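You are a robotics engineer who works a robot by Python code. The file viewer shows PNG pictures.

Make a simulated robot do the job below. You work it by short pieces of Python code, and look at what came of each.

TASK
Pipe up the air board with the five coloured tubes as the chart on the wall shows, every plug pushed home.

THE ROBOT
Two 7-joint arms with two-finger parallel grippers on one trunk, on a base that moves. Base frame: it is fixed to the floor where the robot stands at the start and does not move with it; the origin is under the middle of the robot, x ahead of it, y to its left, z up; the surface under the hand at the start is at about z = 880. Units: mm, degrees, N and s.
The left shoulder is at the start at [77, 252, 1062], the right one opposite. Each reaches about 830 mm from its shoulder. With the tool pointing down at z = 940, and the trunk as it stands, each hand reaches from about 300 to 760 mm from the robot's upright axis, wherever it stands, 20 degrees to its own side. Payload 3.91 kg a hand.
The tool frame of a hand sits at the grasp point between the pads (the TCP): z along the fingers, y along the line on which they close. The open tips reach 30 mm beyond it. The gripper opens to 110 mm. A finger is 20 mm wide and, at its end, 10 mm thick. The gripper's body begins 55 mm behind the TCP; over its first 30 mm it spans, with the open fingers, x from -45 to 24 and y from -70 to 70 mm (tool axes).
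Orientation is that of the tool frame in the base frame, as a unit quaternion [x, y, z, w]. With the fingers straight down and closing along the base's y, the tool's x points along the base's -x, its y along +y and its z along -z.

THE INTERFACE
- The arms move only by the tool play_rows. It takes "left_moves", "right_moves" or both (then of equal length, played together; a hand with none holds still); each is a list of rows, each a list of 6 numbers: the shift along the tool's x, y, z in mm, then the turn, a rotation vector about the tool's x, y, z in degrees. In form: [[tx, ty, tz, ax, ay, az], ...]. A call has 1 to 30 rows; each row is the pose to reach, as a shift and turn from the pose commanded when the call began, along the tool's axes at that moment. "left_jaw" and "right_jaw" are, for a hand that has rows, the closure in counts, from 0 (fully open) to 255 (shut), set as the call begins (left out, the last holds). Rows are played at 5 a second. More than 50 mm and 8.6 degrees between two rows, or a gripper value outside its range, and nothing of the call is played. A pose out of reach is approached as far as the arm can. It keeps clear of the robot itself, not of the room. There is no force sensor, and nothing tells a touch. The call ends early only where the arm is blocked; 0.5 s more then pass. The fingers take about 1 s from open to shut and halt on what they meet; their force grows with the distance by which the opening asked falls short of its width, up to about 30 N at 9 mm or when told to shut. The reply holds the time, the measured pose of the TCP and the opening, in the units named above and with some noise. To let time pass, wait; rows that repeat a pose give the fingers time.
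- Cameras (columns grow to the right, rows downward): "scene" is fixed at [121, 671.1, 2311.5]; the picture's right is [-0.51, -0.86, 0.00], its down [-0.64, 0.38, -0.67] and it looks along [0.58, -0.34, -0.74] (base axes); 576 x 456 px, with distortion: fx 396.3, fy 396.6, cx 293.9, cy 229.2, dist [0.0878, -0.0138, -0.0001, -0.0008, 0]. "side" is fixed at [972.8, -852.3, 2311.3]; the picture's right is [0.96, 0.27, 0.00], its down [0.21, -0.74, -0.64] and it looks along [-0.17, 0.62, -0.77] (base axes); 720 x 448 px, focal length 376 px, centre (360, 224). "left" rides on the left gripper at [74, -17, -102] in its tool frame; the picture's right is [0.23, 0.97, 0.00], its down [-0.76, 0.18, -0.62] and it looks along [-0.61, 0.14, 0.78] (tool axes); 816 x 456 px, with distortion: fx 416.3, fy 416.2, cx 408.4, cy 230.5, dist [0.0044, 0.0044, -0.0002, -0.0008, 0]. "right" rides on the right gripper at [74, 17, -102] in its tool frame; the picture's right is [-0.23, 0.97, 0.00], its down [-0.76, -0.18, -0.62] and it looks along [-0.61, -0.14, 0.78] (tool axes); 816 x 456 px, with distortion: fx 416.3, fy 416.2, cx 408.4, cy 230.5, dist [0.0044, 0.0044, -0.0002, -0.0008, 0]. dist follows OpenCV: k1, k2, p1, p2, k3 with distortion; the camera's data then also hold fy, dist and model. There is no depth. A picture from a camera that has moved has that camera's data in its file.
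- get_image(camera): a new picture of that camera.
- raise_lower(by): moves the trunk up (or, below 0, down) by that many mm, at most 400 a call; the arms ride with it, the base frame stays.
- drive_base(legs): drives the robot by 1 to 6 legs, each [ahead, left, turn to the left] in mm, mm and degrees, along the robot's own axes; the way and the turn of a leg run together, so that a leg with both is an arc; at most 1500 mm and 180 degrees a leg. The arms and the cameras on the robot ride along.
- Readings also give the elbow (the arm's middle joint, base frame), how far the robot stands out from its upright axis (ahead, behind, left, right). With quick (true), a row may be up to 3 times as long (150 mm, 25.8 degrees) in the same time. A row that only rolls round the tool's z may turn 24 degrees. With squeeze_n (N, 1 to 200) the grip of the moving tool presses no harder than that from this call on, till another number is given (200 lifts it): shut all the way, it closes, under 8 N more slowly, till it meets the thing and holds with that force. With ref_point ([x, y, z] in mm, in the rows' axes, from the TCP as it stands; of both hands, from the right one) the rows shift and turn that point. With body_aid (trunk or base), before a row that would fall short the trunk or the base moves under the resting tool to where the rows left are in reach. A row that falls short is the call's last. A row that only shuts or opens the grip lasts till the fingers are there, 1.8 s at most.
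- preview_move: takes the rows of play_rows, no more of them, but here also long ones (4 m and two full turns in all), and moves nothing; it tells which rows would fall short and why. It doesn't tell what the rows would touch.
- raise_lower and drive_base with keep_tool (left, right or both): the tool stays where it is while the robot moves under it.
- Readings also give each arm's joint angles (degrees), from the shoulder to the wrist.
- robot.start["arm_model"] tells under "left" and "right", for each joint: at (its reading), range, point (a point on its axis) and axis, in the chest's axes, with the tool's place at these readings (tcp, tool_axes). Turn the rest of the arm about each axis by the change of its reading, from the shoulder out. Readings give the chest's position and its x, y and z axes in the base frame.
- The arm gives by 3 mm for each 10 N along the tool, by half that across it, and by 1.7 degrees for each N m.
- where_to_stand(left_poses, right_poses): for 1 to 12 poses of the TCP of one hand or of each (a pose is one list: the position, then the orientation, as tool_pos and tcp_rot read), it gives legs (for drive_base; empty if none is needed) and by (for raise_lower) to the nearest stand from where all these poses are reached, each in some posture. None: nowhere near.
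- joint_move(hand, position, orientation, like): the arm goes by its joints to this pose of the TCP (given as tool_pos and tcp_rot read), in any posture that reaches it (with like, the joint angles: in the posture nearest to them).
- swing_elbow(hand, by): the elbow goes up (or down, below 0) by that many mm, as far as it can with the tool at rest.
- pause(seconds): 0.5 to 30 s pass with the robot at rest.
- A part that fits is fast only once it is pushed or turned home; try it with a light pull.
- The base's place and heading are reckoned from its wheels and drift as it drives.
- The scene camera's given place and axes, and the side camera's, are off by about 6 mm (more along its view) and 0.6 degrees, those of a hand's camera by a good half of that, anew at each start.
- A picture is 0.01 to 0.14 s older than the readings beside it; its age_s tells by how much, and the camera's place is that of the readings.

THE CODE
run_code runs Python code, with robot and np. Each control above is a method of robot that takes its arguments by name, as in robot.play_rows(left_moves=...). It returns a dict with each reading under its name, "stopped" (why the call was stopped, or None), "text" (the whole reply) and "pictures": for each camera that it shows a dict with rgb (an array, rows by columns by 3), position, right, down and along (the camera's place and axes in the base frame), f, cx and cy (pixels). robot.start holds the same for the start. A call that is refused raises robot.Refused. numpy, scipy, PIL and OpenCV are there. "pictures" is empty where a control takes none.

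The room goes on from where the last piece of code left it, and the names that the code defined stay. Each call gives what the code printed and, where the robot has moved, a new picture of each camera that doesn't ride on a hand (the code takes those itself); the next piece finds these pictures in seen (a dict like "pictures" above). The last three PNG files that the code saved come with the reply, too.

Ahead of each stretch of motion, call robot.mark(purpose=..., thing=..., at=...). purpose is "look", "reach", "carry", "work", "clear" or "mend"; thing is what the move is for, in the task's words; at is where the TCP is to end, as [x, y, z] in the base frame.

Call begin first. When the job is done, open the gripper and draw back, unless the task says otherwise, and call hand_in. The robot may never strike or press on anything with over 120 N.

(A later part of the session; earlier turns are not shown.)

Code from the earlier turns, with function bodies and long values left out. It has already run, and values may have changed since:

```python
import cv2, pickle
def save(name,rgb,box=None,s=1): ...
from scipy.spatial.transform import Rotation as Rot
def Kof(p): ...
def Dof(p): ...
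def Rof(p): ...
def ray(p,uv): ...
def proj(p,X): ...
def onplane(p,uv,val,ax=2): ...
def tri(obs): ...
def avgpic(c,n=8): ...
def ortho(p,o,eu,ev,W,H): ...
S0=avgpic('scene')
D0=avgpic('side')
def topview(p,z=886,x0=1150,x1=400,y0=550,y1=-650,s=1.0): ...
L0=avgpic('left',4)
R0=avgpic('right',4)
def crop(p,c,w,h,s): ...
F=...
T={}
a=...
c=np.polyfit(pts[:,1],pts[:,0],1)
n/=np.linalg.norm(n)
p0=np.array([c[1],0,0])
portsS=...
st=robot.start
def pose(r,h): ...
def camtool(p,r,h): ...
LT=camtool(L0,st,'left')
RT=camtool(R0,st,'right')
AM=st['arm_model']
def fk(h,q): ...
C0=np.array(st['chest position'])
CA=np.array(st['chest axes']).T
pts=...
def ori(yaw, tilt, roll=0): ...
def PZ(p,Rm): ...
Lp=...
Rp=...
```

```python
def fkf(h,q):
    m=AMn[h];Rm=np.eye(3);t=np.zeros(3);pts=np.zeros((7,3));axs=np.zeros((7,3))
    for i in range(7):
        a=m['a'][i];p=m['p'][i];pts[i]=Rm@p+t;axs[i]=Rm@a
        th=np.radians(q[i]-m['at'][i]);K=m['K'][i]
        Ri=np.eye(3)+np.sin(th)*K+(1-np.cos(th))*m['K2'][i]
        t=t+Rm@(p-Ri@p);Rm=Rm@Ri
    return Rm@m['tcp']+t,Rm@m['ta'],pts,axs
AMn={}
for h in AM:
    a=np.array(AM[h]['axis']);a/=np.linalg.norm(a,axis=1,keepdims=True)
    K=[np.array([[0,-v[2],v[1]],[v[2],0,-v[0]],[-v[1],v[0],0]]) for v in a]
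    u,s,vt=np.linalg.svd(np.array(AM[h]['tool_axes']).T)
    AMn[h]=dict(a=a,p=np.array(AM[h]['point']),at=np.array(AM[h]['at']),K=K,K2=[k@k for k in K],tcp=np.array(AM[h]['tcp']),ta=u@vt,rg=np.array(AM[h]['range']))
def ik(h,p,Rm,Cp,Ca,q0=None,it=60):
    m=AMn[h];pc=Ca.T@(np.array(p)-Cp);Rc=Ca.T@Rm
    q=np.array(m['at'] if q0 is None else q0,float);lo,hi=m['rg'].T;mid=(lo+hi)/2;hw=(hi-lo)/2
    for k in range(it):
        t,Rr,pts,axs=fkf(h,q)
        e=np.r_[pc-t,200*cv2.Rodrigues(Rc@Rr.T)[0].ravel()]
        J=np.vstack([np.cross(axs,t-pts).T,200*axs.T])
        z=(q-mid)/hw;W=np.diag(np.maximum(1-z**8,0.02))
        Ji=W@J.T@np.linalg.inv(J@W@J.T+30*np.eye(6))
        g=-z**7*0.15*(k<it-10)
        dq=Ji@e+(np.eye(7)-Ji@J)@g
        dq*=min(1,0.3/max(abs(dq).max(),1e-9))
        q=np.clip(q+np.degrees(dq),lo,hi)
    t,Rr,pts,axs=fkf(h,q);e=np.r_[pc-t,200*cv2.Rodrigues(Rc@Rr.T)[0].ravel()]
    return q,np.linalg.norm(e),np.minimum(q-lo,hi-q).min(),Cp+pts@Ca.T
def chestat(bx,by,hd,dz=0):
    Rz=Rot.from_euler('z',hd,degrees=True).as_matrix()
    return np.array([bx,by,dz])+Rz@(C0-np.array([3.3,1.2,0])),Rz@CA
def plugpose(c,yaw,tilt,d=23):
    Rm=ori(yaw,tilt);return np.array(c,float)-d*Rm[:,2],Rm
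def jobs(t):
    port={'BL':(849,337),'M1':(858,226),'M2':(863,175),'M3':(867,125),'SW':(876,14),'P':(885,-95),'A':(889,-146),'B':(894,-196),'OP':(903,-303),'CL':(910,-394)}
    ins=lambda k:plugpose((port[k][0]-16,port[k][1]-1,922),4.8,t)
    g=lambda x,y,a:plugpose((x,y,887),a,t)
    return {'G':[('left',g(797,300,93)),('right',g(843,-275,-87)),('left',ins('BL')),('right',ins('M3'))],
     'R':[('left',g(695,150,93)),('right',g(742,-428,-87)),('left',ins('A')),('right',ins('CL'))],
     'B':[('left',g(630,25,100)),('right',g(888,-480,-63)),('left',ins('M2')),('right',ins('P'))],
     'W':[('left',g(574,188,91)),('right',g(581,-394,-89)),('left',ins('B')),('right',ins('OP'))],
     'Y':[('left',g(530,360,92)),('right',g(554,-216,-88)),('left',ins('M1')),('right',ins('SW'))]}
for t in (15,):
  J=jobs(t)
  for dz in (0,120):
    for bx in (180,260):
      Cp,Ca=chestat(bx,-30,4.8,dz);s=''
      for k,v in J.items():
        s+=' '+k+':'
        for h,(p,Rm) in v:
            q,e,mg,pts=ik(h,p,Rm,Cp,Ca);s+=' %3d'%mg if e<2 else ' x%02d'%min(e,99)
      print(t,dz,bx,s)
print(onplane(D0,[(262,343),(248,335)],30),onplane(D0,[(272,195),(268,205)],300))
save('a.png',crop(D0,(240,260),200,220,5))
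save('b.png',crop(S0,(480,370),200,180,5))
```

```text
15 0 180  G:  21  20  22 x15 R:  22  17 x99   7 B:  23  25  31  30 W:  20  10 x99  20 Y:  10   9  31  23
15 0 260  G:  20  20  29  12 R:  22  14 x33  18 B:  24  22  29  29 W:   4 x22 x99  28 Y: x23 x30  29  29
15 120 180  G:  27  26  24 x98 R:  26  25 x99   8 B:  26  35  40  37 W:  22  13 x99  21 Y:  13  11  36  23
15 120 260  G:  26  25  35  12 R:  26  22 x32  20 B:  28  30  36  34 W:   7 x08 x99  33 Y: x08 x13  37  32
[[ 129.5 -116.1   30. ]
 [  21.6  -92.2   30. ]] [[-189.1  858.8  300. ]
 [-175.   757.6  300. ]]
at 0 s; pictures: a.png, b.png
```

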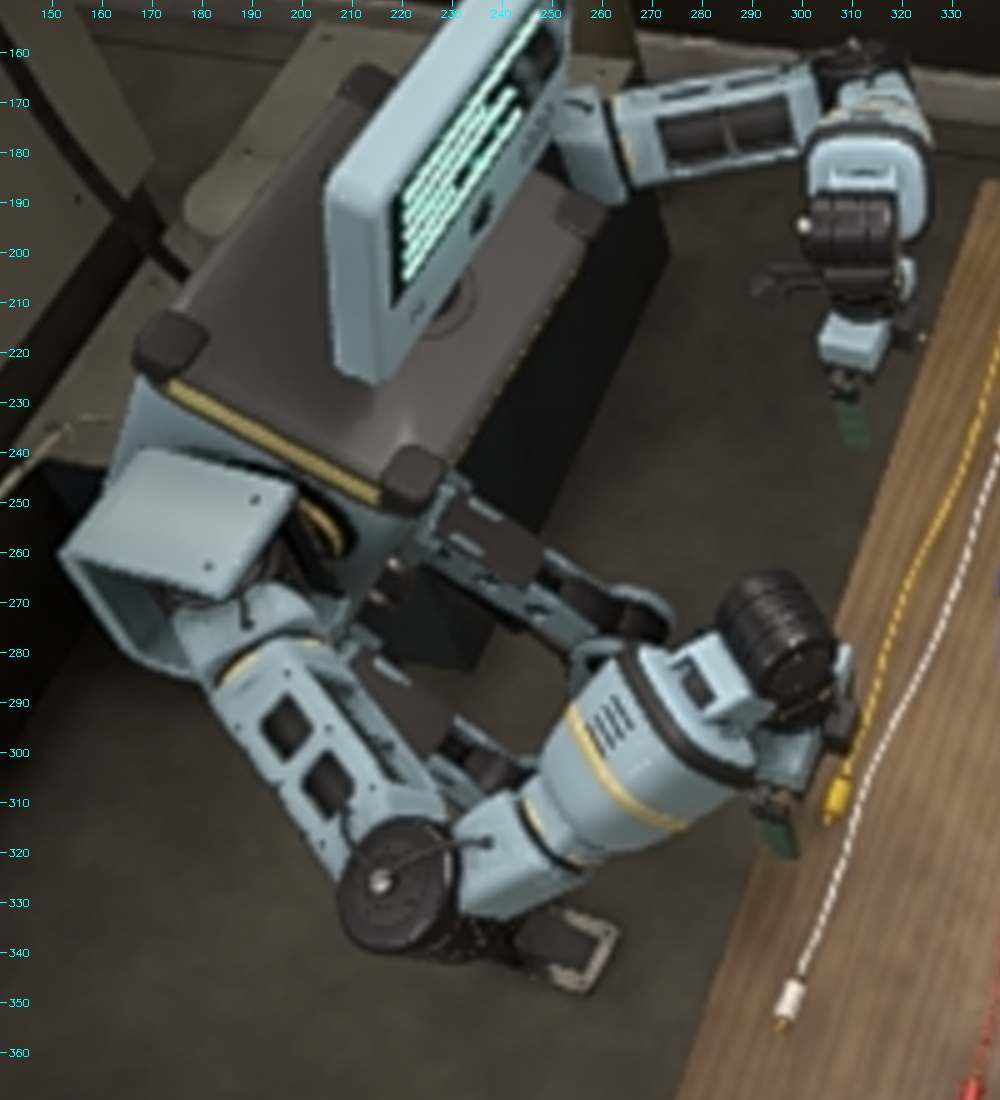

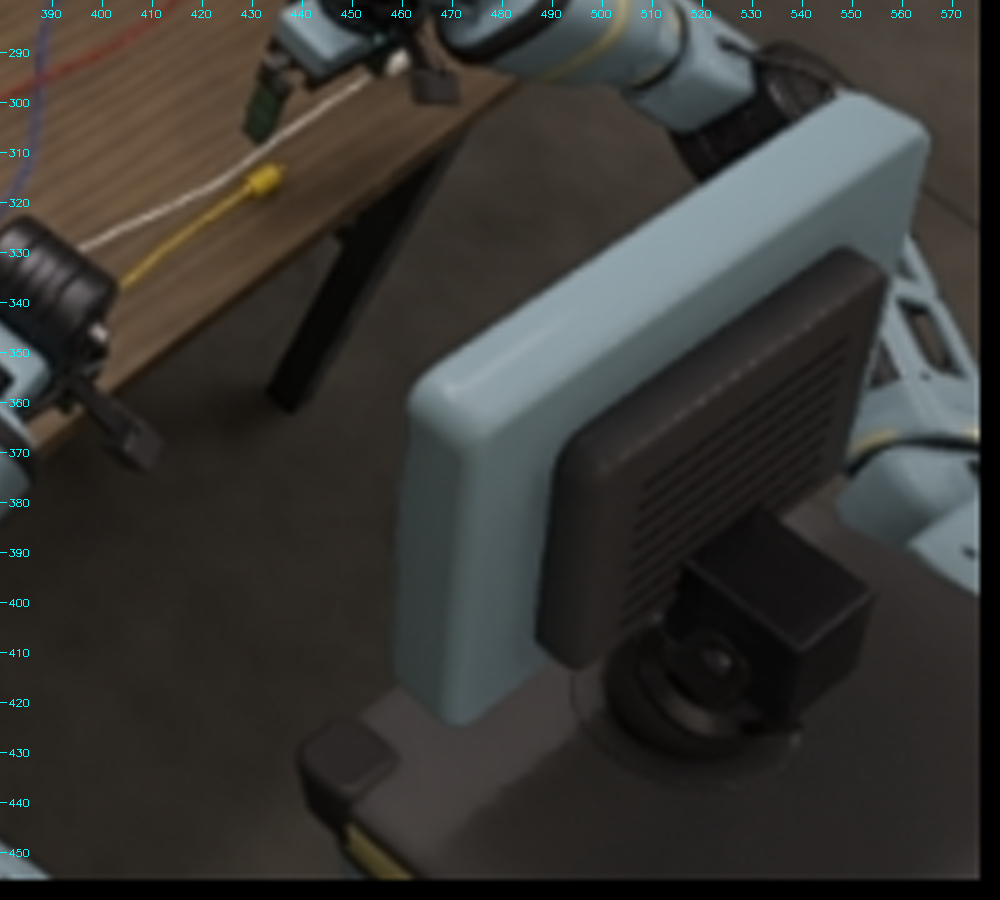

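```python
import time
t0=time.time()
J=jobs(15)
for dz in (0,100):
  for k,v in J.items():
    print(k,'dz',dz)
    ys={'G':(0,60,120,180),'R':(-120,-180,-240),'B':(-140,-80,-20,40),'W':(-160,-220,-280),'Y':(-20,40,100)}[k]
    for bx in (150,200,250):
      s=''
      for by in ys:
        Cp,Ca=chestat(bx,by,4.8,dz);s+=' |y%4d:'%by
        for h,(p,Rm) in v:
            q,e,mg,pts=ik(h,p,Rm,Cp,Ca,it=40);s+=' %3d'%mg if e<2 else ' x%02d'%min(e,99)
      print(' ',bx,s)
print(time.time()-t0)
for yy in (60,100,140): print(onplane(D0,[(273,273)],yy,1),onplane(D0,[(246,303)],-yy,1))
```

```text
G dz 0
  150  |y   0:  19  18  20 x22 |y  60:  19  19  27  13 |y 120:  18  19  29  27 |y 180:  17  20  29  27
  200  |y   0:  20  19  28  10 |y  60:  20  18  28  23 |y 120:  20  18  28  26 |y 180:  19  18  28  26
  250  |y   0:  20  18  27  17 |y  60:  20  18  27  26 |y 120:  20  17  27  26 |y 180:  20  17  27  26
R dz 0
  150  |y-120:  20  18 x73  12 |y-180:  19  19 x17  17 |y-240:  19  19  12  21
  200  |y-120:  19  17   4  22 |y-180:  18  18  18  27 |y-240:  18  19  28  27
  250  |y-120:  19  15  16  25 |y-180:  17  17  26  25 |y-240:  16  19  28  26
B dz 0
  150  |y-140:  21  23  20  11 |y -80:  21  24  26  27 |y -20:  21  19  30  28 |y  40:  16 x17  29  28
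  200  |y-140:  21  21  29  25 |y -80:  22  22  28  26 |y -20:  22  23  28  26 |y  40:  18  25  28  26
  250  |y-140:  21  20  27  26 |y -80:  22  20  27  26 |y -20:  23  21  27  26 |y  40:  19  22  27  25
W dz 0
  150  |y-160:  16  17 x85  24 |y-220:  15  19 x24  26 |y-280:  14  20 x13  23
  200  |y-160:  13   7 x22  27 |y-220:  13  11  15  27 |y-280:  12  17  26  27
  250  |y-160:   3 x11  13  26 |y-220:   6   2  24  26 |y-280:  10   9  28  26
Y dz 0
  150  |y -20:  14  14  28  18 |y  40:  14  11  29  27 |y 100:  15  10  29  27
  200  |y -20:   6   4  28  26 |y  40:   4   1  28  26 |y 100:   5   0  28  26
  250  |y -20: x16 x25  27  26 |y  40: x28 x47  27  26 |y 100: x23 x50  27  26
G dz 100
  150  |y   0:  24  23  22 x18 |y  60:  24  23  29  14 |y 120:  23  25  35  27 |y 180:  16  27  36  33
  200  |y   0:  24  22  30  11 |y  60:  24  22  35  24 |y 120:  23  23  34  31 |y 180:  23  24  34  31
  250  |y   0:  23  21  35  18 |y  60:  24  21  33  29 |y 120:  24  22  33  29 |y 180:  23  23  32  29
R dz 100
  150  |y-120:  24  21 x67  13 |y-180:  24  22 x13  19 |y-240:  24  22  14  23
  200  |y-120:  23  20   5  22 |y-180:  23  21  19  28 |y-240:  23  22  29  33
  250  |y-120:  22  19  16  29 |y-180:  22  20  27  31 |y-240:  21  22  33  30
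B dz 100
  150  |y-140:  24  30  22  13 |y -80:  24  31  28  27 |y -20:  24   9  33  32 |y  40:  16 x20  30  30
  200  |y-140:  24  26  31  25 |y -80:  24  28  35  32 |y -20:  24  30  35  31 |y  40:  18  33  34  31
  250  |y-140:  24  25  35  30 |y -80:  25  25  33  30 |y -20:  25  27  33  29 |y  40:  18  29  32  29
W dz 100
  150  |y-160:  21  18 x80  25 |y-220:  21  22 x18  27 |y-280:  23  23 x02  24
  200  |y-160:  15   8 x14  32 |y-220:  17  12  16  32 |y-280:  22  18  26  33
  250  |y-160:   5 x02  13  30 |y-220:   8   3  24  30 |y-280:  13  10  33  30
Y dz 100
  150  |y -20:  17  15  30  19 |y  40:  16  12  35  31 |y 100:  16  11  30  34
  200  |y -20:   7   5  35  28 |y  40:   6   2  34  31 |y 100:   7   2  34  31
  250  |y -20: x08 x16  33  30 |y  40: x20 x40  33  29 |y 100: x14 x45  32  29
6.172813892364502
[[238.2  60.  618. ]] [[ 93.9 -60.  431.1]]
[[206.  100.  543.7]] [[ 138.3 -100.   526.1]]
[[173.8 140.  469.5]] [[ 182.7 -140.   621. ]]
at 0 s; pictures: none, as the robot has not moved
```

```python
r=robot.get_image(camera='left');print([k for k in r.keys()])
rs=[robot.get_image(camera='left') for i in range(10)]
print(np.array([x['pictures']['left']['position'] for x in rs]).std(0))
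if 'left_tool_pos' in r: print(np.array([x['left_tool_pos'] for x in rs]).mean(0),np.array([x['left_tool_pos'] for x in rs]).std(0))
robot.mark(purpose='reach',thing='green tube',at=[797,292,910])
r=robot.drive_base(legs=[[200,70,4.9]]);print(r['text'])
L1=avgpic('left',6);R1=avgpic('right',6)
save('a.png',L1['rgb'],None,1.5);save('b.png',R1['rgb'],None,1.5)
```

```text
['stopped', 'text', 'taken', 'pictures']
[0. 0. 0.]
time_s: 2.0
left_tool_pos: [659.6, 255.3, 999.3]
left_tcp_rot: [-0.038, 0.999, -0.001, -0.002]
left_width: 109.9
left_joint angles: [123.7, 33.4, -69.3, 106.8, -82.1, 110.1, -105.0]
left_elbow: [536.4, 519.0, 1080.3]
right_tool_pos: [775.4, -123.8, 1000.5]
right_tcp_rot: [-0.04, 0.999, 0.0, 0.0]
right_width: 110.0
right_joint angles: [119.2, 38.2, -62.9, 88.8, -93.2, 115.2, -130.7]
right_elbow: [587.2, -329.9, 1061.9]
trunk travel left (down, up): [-325.0, 189.0]
robot x, y, heading: [196.4, 75.6, 4.6]
stands out: [613.0, 311.0, 483.0, 516.0]
chest position: [258.6, 81.7, 1072.2]
chest axes: [[0.8428, 0.0659, -0.5342], [-0.0781, 0.9969, -0.0001], [0.5326, 0.0418, 0.8454]]
at 2 s; pictures: scene, side, a.png, b.png
```

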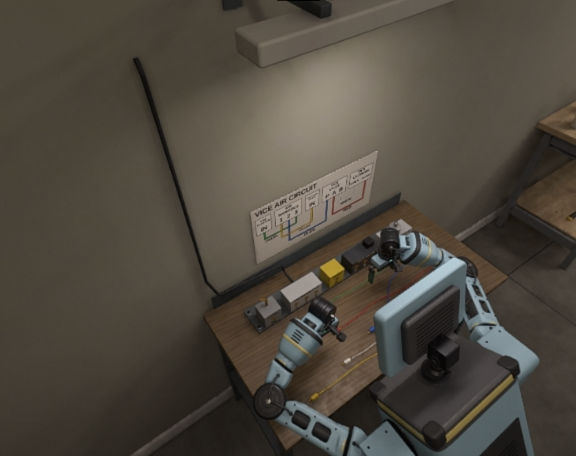

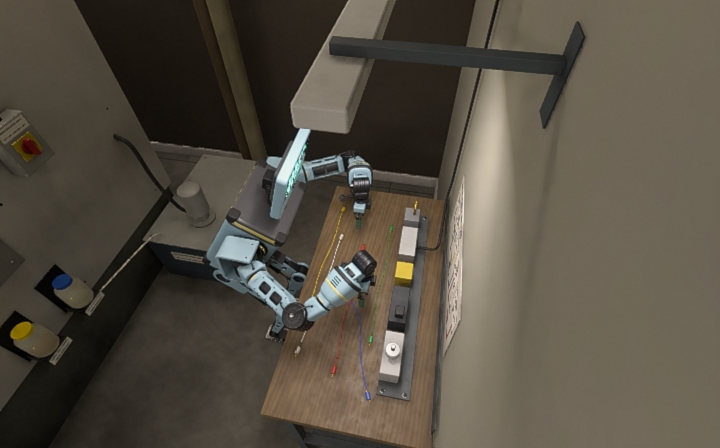

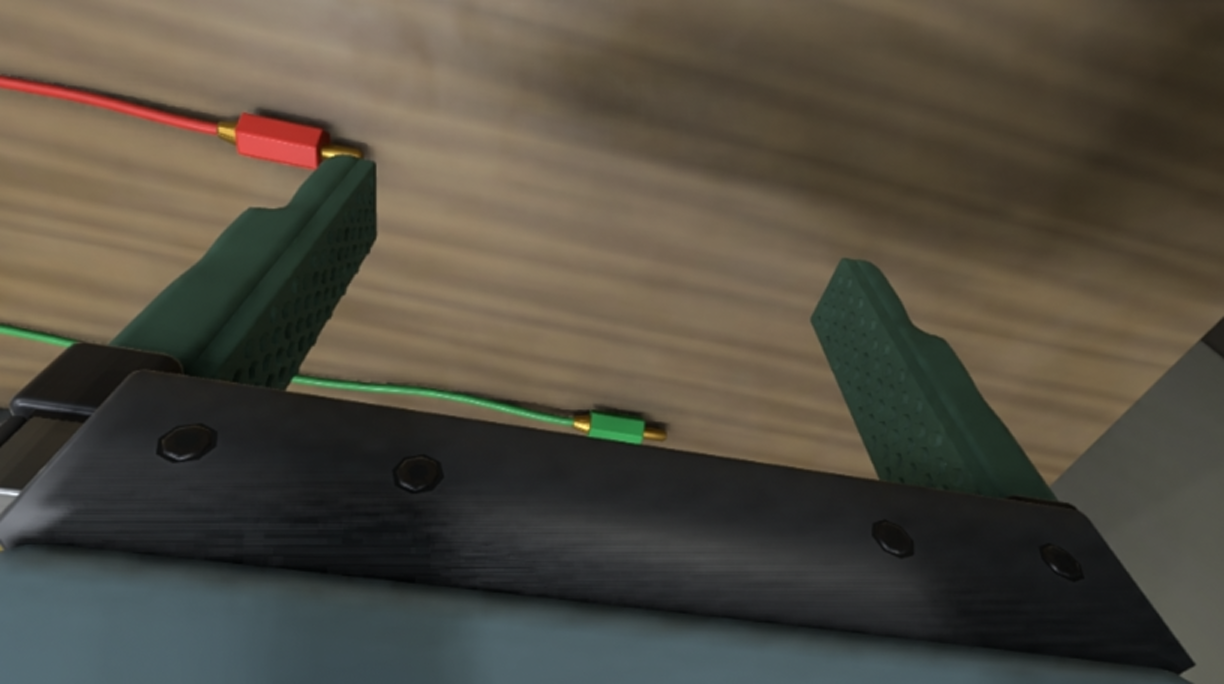

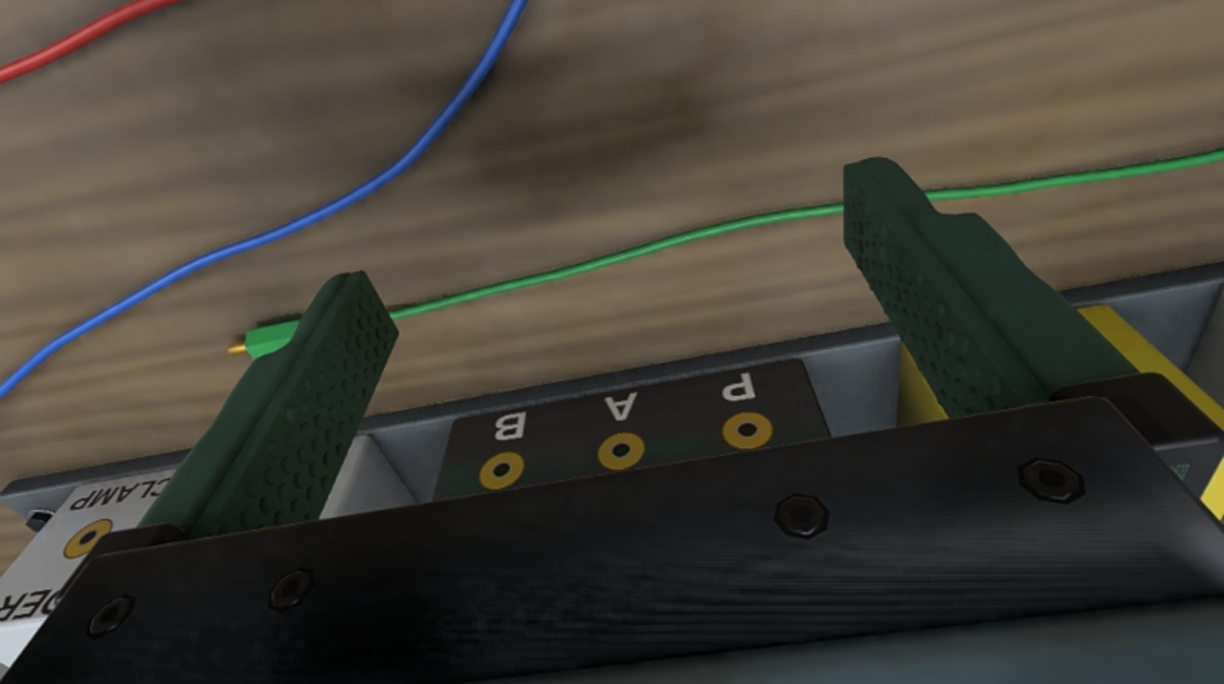

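```python
r1=r
for h,p in (('left',L1),('right',R1)):
    q=camtool(p,r1,h);print(h,q['position'],np.round(q['along']*100,1),np.round(q['right']*100,1))
print(robot.get_image(camera='left')['text'])
a=np.vstack([np.hstack([crop(R1,(375,300),120,80,5),crop(R1,(480,280),120,80,5)]),np.hstack([crop(R1,(62,345),120,80,5),crop(R1,(180,230),120,80,5)]),np.hstack([crop(L1,(415,280),120,80,5),crop(L1,(190,95),120,80,5)])])
save('a.png',a)
# chart
for a_,b_ in [((250.3,211.7),(464,176)),((377.7,150.5),(461,325)),((256.7,263.7),(447,222)),((368.5,202),(444,362))]: print(tri([(S0,a_),(D0,b_)]))
S1=avgpic('scene',16)
im=ortho(S1,[1030,470,1400],[0.084*0.7,-0.7,0],[0,0,-0.7],1300,620)
save('b.png',im)
```

```text
left [  74.1  -17.2 -101.5] [-60.8  14.3  78.1] [22.8 97.4 -0. ]
right [  73.7   18.7 -100.4] [-60.6 -14.4  78.2] [-22.9  97.3   0.2]
taken
(array([1066.3,  297.4, 1305.1]), [4.140761231919549, 4.140761231920073])
(array([1121.6, -324.5, 1299.2]), [2.9249716436122606, 2.9249716436123325])
(array([1050.8,  301.5, 1018.9]), [3.5498366835169453, 3.549836683517132])
(array([1120.9, -325.4, 1004.4]), [5.727225261735785, 5.7272252617356525])
at 2 s; pictures: a.png, b.png
```

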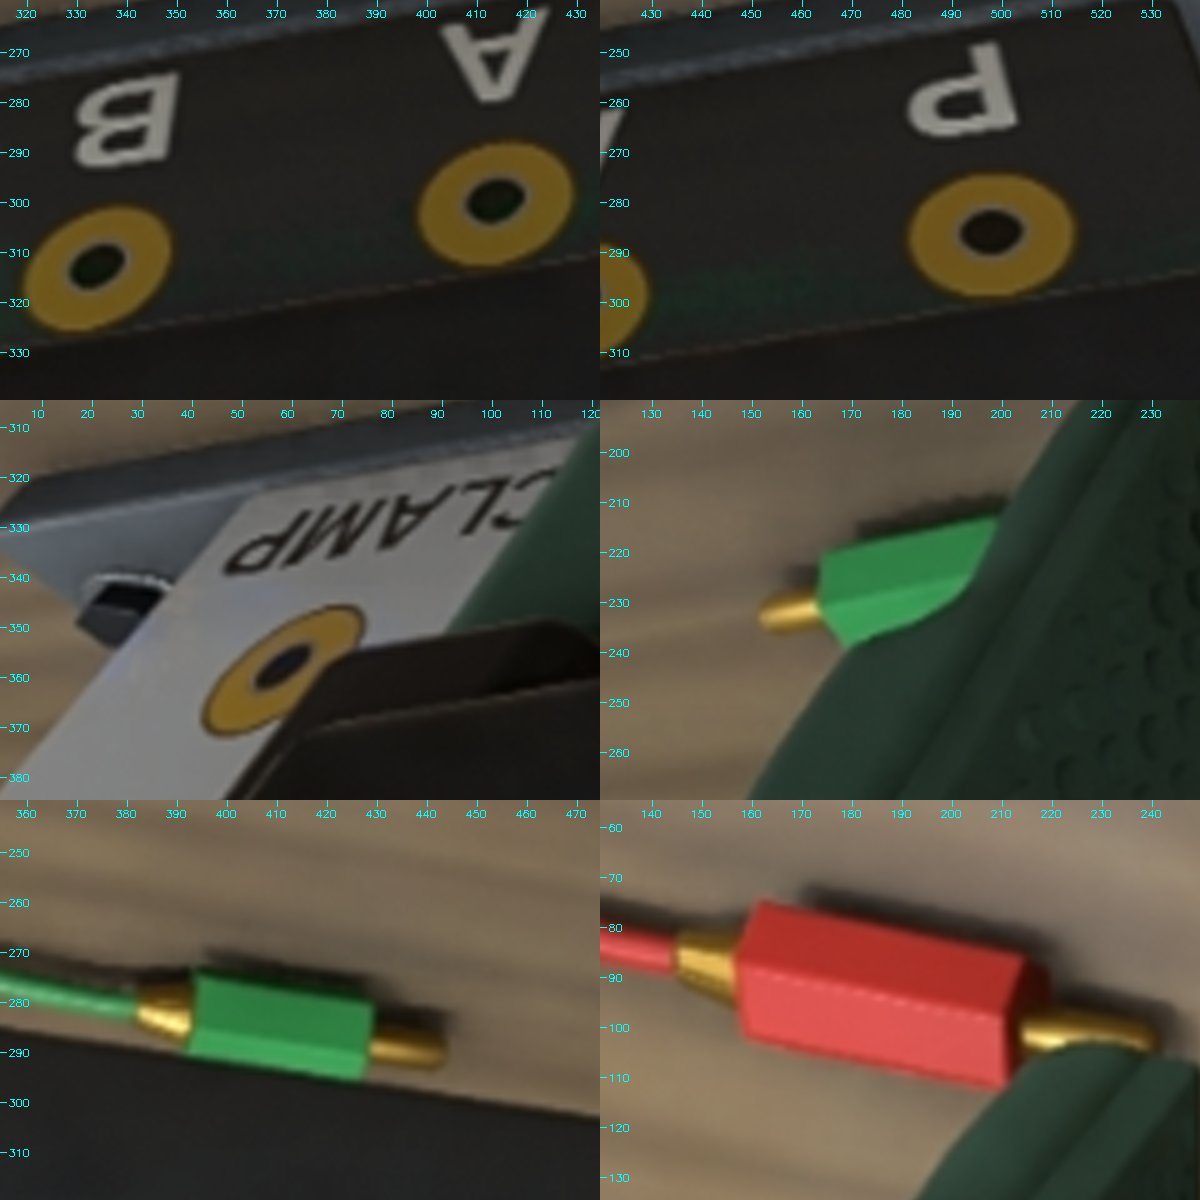

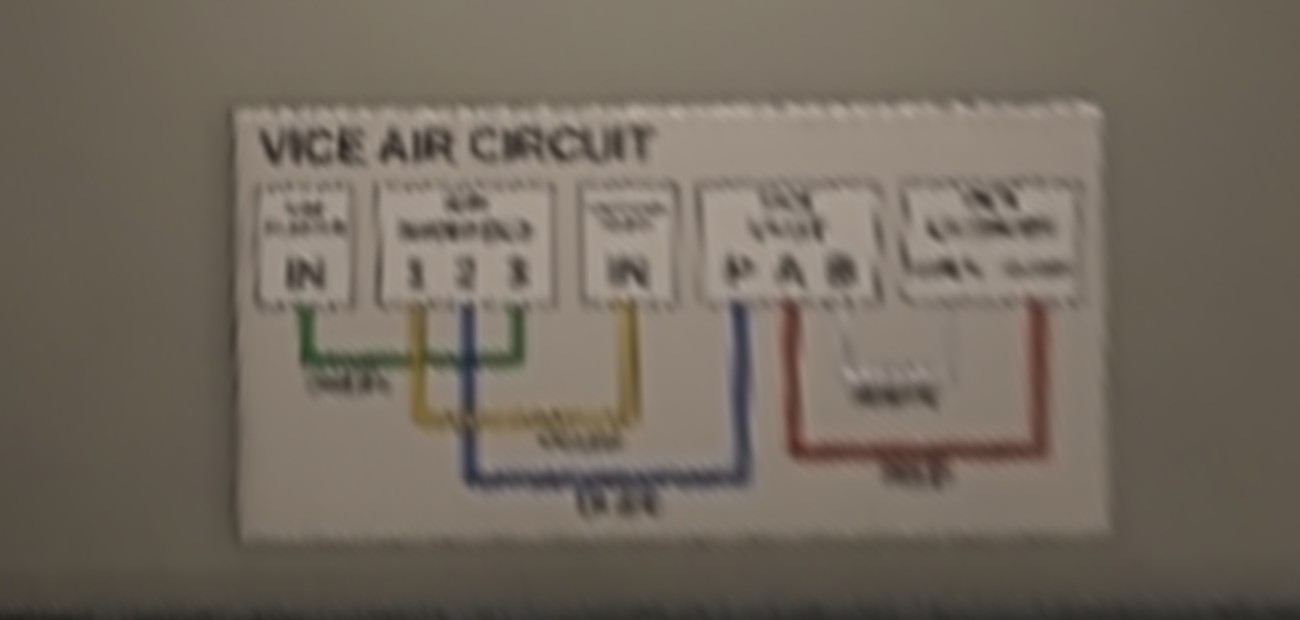

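```python
from scipy.interpolate import CubicSpline, PchipInterpolator
from scipy.spatial.transform import RotationSpline, Slerp
def _ct(s):
    al=np.array([-0.6075,0.1430*s,0.7813]);al/=np.linalg.norm(al)
    ri=np.array([0.2291*s,0.9734,0]);ri-=al*(ri@al);ri/=np.linalg.norm(ri)
    return np.array([74.2,-17.5*s,-101.7]),np.array([ri,np.cross(al,ri),al])
CT={'left':_ct(1),'right':_ct(-1)}
def toolof(p,h):
    c,M=CT[h];Rm=Rof(p).T@M
    return p['position']-Rm@c,Rm
def cur(h): return toolof(robot.get_image(camera=h)['pictures'][h],h)
def ypr(Rm):
    e=Rot.from_matrix(Rm@np.diag([-1.,1,-1])).as_euler('ZXY',degrees=True);return np.array([e[0],-e[2],e[1]])
for h,p in (('left',L1),('right',R1)):
    t,Rm=toolof(p,h);print(t,ypr(Rm),pose(r1,h)[0],ypr(pose(r1,h)[1]))
def dense(start,wps,N=400):
    # wps: list of (pos,(yaw,tilt,roll)); smooth curve through them
    V=np.array([np.r_[start[0],ypr(start[1])]]+[np.r_[w[0],w[1]] for w in wps])
    d=np.diff(V,axis=0);L=np.maximum(np.linalg.norm(d[:,:3],axis=1),np.linalg.norm(d[:,3:],axis=1)*4)+1e-3
    s=np.r_[0,np.cumsum(L)]
    return PchipInterpolator(s,V)(np.linspace(0,s[-1],N))
def plan(paths,step=36,ang=7.6,slow_end=True,nmin=2):
    S={h:cur(h) for h in paths};D={h:dense(S[h],w) for h,w in paths.items()};C={}
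    for h,V in D.items():
        Rs=Rot.from_matrix([ori(*v[3:]) for v in V])
        da=np.degrees((Rs[:-1].inv()*Rs[1:]).magnitude());dp=np.linalg.norm(np.diff(V[:,:3],axis=0),axis=1)
        C[h]=np.r_[0,np.cumsum(np.maximum(dp/step,da/ang)+1e-9)]
    tot=max(c[-1] for c in C.values())
    n=max(nmin,int(np.ceil(tot+(1.0 if slow_end else 0))))
    w=np.ones(n)
    if slow_end and n>=3: w[0]=0.6;w[-1]=0.45
    f=np.cumsum(w)/w.sum();out={};ab={}
    for h,V in D.items():
        W=np.array([np.interp(f*C[h][-1],C[h],V[:,j]) for j in range(6)]).T;ab[h]=W
        p0,R0_=S[h]
        out[h]=[[float(x) for x in np.r_[R0_.T@(v[:3]-p0),Rot.from_matrix(R0_.T@ori(*v[3:])).as_rotvec(degrees=True)]] for v in W]
    return out,ab
def cnt(w): return int(round(255*(1-w/110)))
LAST={}
def brief(r):
    LAST.update({k:v for k,v in r.items() if k!='pictures'})
    print('t',r['time_s'],'stopped',r['stopped'])
    for h in ('left','right'):
        t,Rm=cur(h);print(' ',h,t,ypr(Rm),'w',r[h+'_width'],'q',np.round(r[h+'_joint angles']).astype(int).tolist(),'el',r[h+'_elbow'])
def go(left=None,right=None,lw=None,rw=None,dry=False,check=True,**kw):
    paths={h:w for h,w in (('left',left),('right',right)) if w}
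    extra={k:kw.pop(k) for k in ('squeeze_n',) if k in kw}
    rows,ab=plan(paths,**kw);args={h+'_moves':v for h,v in rows.items()}
    if dry or check:
        pv=robot.preview_move(**args)
        if dry: print(len(next(iter(rows.values()))),'rows;',pv['text']);return pv,ab
        if 'short' in pv['text'] and OKTXT not in pv['text']: print('PREVIEW:',pv['text']);raise RuntimeError('preview')
    if lw is not None: args['left_jaw']=cnt(lw)
    if rw is not None: args['right_jaw']=cnt(rw)
    r=robot.play_rows(**args,**extra);brief(r);return r
X=onplane(L1,[(443.5,290),(428.5,288),(393,283),(382,282)],887);print(X)
X=onplane(R1,[(151.5,233.5),(167,230)],887);print(X)
print(onplane(L1,[(231,102.5),(203,101),(160,91),(145,85)],887))
print(onplane(R1,[(498,286),(413.5,300),(333.8,312.8),(58,358)],922))
pv,ab=go(left=[((790,285,972),(92,12,0))],right=[((834,-266,972),(-87,12,0))],dry=True);print(pv)
```

```text
[659.7 255.6 999.1] [ 4.3 -0.2 -0.1] [659.6 255.3 999.3] [ 4.4 -0.2 -0.1]
[ 775.6 -122.8  999.1] [ 4.6 -0.1 -0.1] [ 775.4 -123.8 1000.5] [ 4.6 -0.   0. ]
[[795.  325.5 887. ]
 [796.3 314.2 887. ]
 [799.2 287.8 887. ]
 [800.6 279.9 887. ]]
[[ 846.  -304.9  887. ]
 [ 844.8 -293.4  887. ]]
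[[695.4 168.8 887. ]
 [699.  154.8 887. ]
 [700.2 133.7 887. ]
 [699.3 126.6 887. ]]
[[ 892.6  -85.   922. ]
 [ 897.4 -138.1  922. ]
 [ 901.8 -191.3  922. ]
 [ 919.9 -400.3  922. ]]
14 rows; every row is in reach
{'stopped': None, 'text': 'every row is in reach', 'every row is in reach': '', 'pictures': {}}
at 2 s; pictures: scene, side
```

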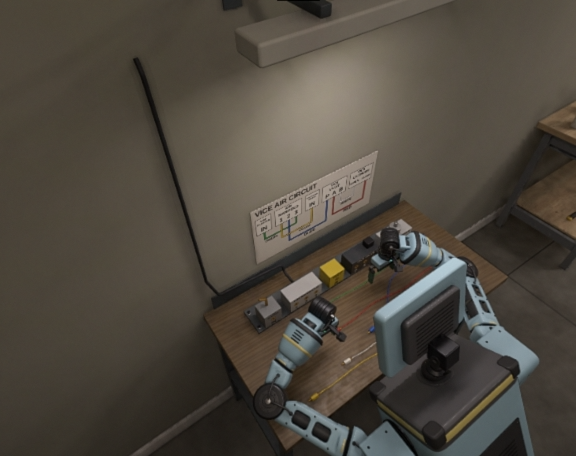

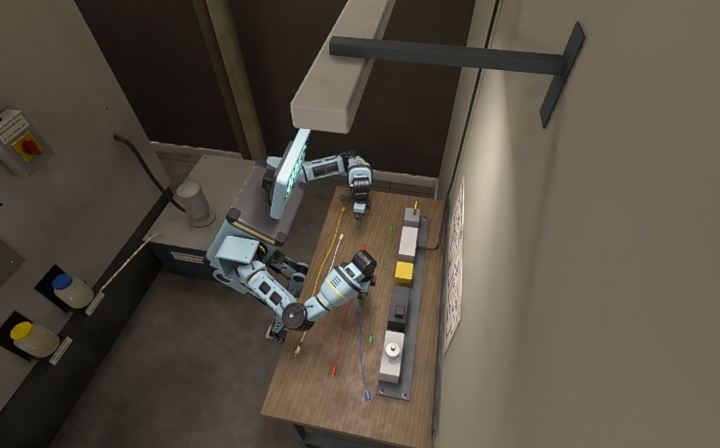

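```python
OKTXT='every row is in reach'
robot.mark(purpose='reach',thing='green tube plugs',at=[797,294,912])
r=go(left=[((790,288,972),(95,12,0))],right=[((834,-268,972),(-85,12,0))],lw=36,rw=36)
L2=avgpic('left',6);R2=avgpic('right',6)
save('a.png',L2['rgb'],None,1.5);save('b.png',R2['rgb'],None,1.5)
```

```text
t 5.3 stopped None
  left [790.  289.1 973.8] [95.1 11.7 -0.2] w 35.5 q [137, 21, -96, 72, -85, 103, -40] el [560.8, 453.5, 1134.7]
  right [ 832.9 -269.6  972.2] [-85.   11.9  -0.2] w 36.0 q [131, 46, -85, 74, -98, 107, -65] el [561.1, -363.9, 1096.8]
at 5 s; pictures: scene, side, a.png, b.png
```

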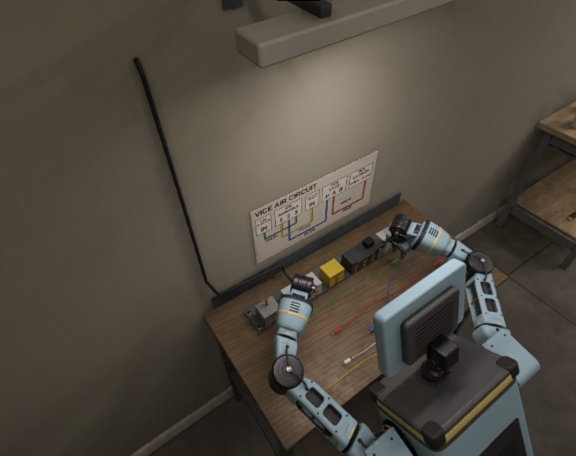

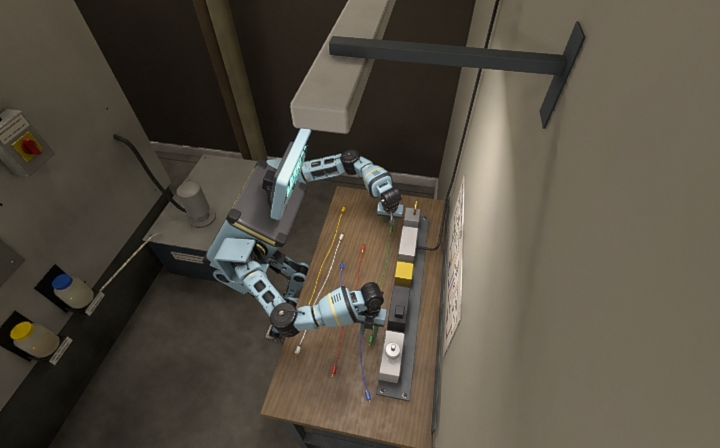

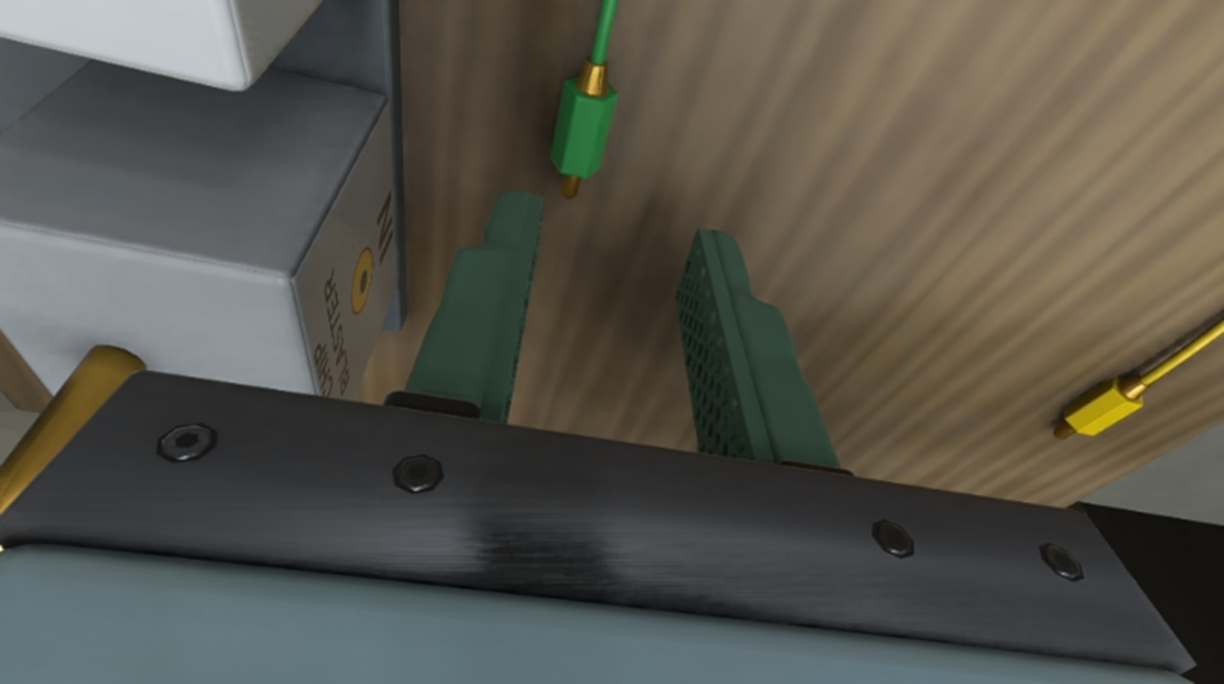

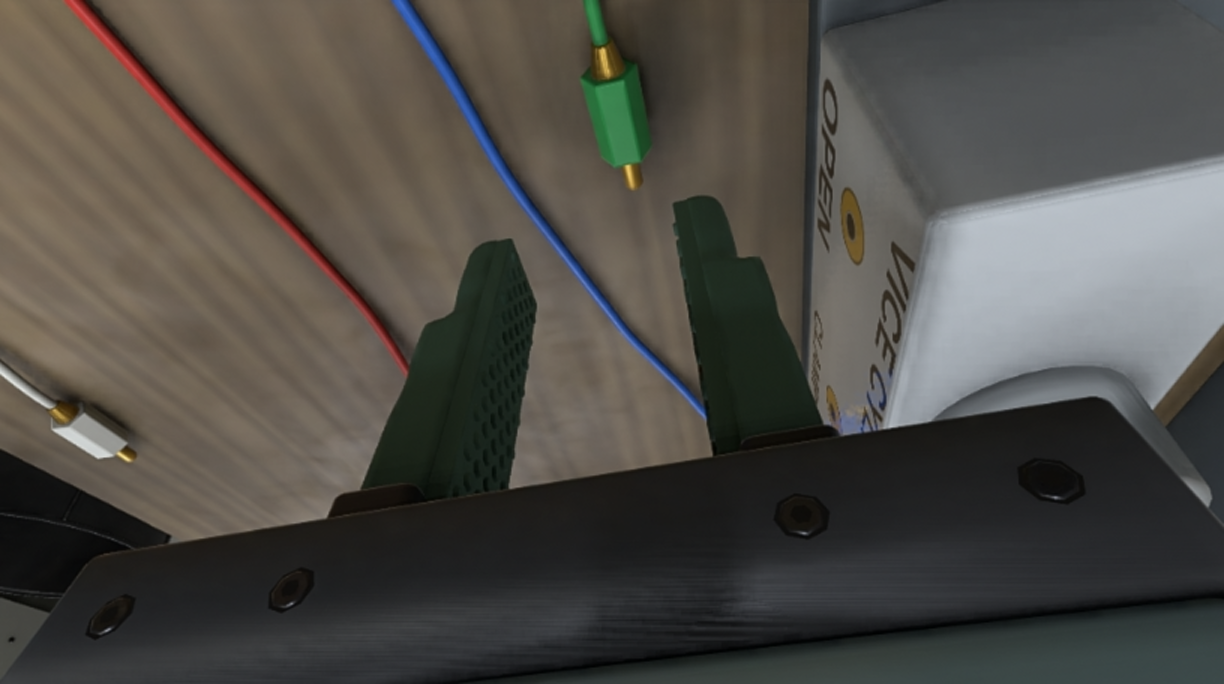

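```python
a=np.vstack([np.hstack([crop(L2,(385,90),120,110,5),crop(R2,(415,80),120,110,5)]),np.hstack([crop(L2,(230,180),120,110,5),crop(R2,(590,150),120,110,5)])])
save('a.png',a)
a=np.vstack([np.hstack([crop(L2,(735,270),120,110,5),crop(R2,(62,285),120,110,5)]),np.hstack([crop(L2,(210,60),120,110,5),crop(R2,(560,260),120,110,5)])])
save('b.png',a)
a=np.vstack([np.hstack([crop(R1,(250,310),120,110,5),crop(R2,(570,40),120,110,5)]),np.hstack([crop(L2,(410,165),150,137.5,4)[:550],crop(R2,(405,170),150,137.5,4)[:550]])])
save('c.png',a)
```

```text
Traceback (most recent call last):
  File "code12", line 6, in <module>
    a=np.vstack([np.hstack([crop(R1,(250,310),120,110,5),crop(R2,(570,40),120,110,5)]),np.hstack([crop(L2,(410,165),150,137.5,4)[:550],crop(R2,(405,170),150,137.5,4)[:550]])])
                                                                                                  ~~~~^^^^^^^^^^^^^^^^^^^^^^^^^^
  File "code3", line 9, in crop
    for y in range((y0//st+1)*st,y0+h,st):
             ~~~~~^^^^^^^^^^^^^^^^^^^^^^^
TypeError: 'float' object cannot be interpreted as an integer
at 5 s; pictures: a.png, b.png
```

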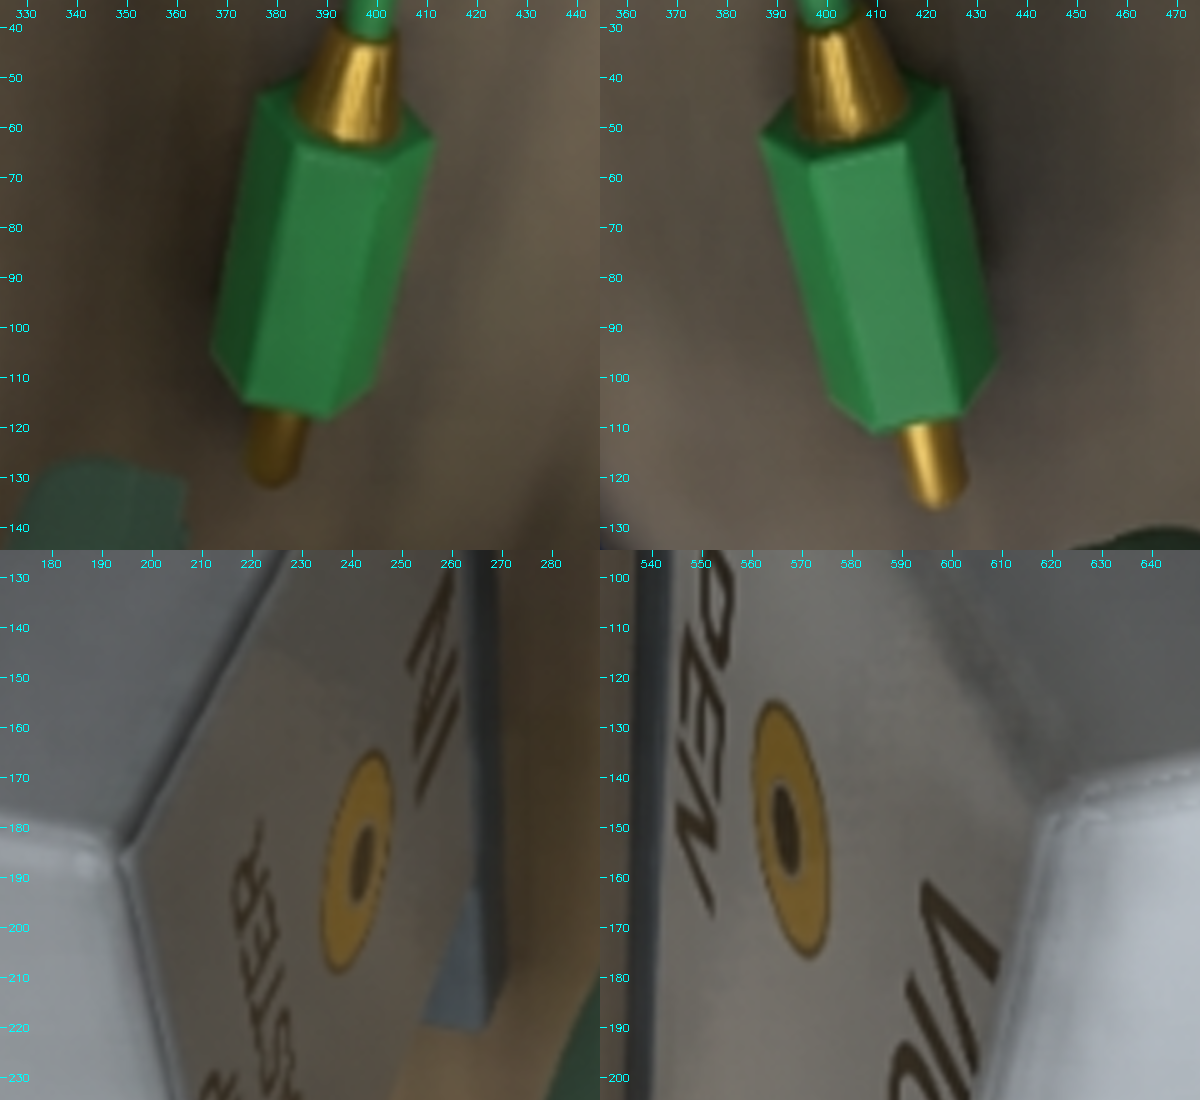

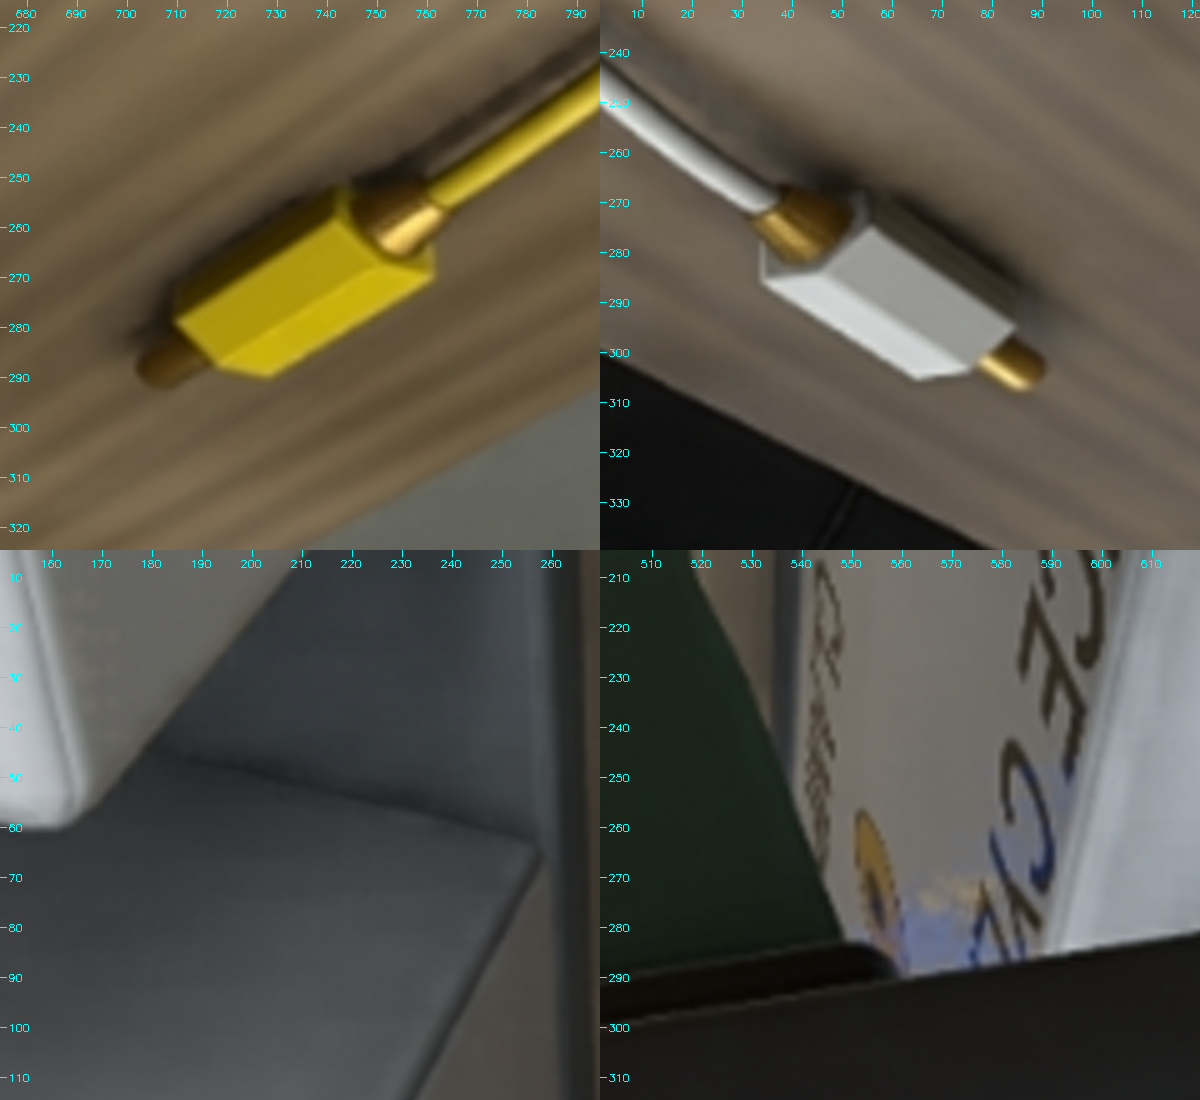

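```python
def grid(items,w,h,s,cols):
    ims=[crop(p,c,w,h,s) for p,c in items]
    while len(ims)%cols: ims.append(np.zeros_like(ims[0]))
    return np.vstack([np.hstack(ims[i:i+cols]) for i in range(0,len(ims),cols)])
save('a.png',grid([(L1,(235,135)),(L1,(565,200)),(L2,(345,155)),(L2,(470,180))],80,80,7,2))
save('b.png',grid([(R1,(245,205)),(R1,(580,135)),(R2,(335,185)),(R2,(465,160))],80,80,7,2))
save('c.png',grid([(L1,(412,283)),(R1,(178,228)),(R1,(245,300)),(R2,(565,30))],80,60,7,2))
```

```text
at 5 s; pictures: a.png, b.png, c.png
```

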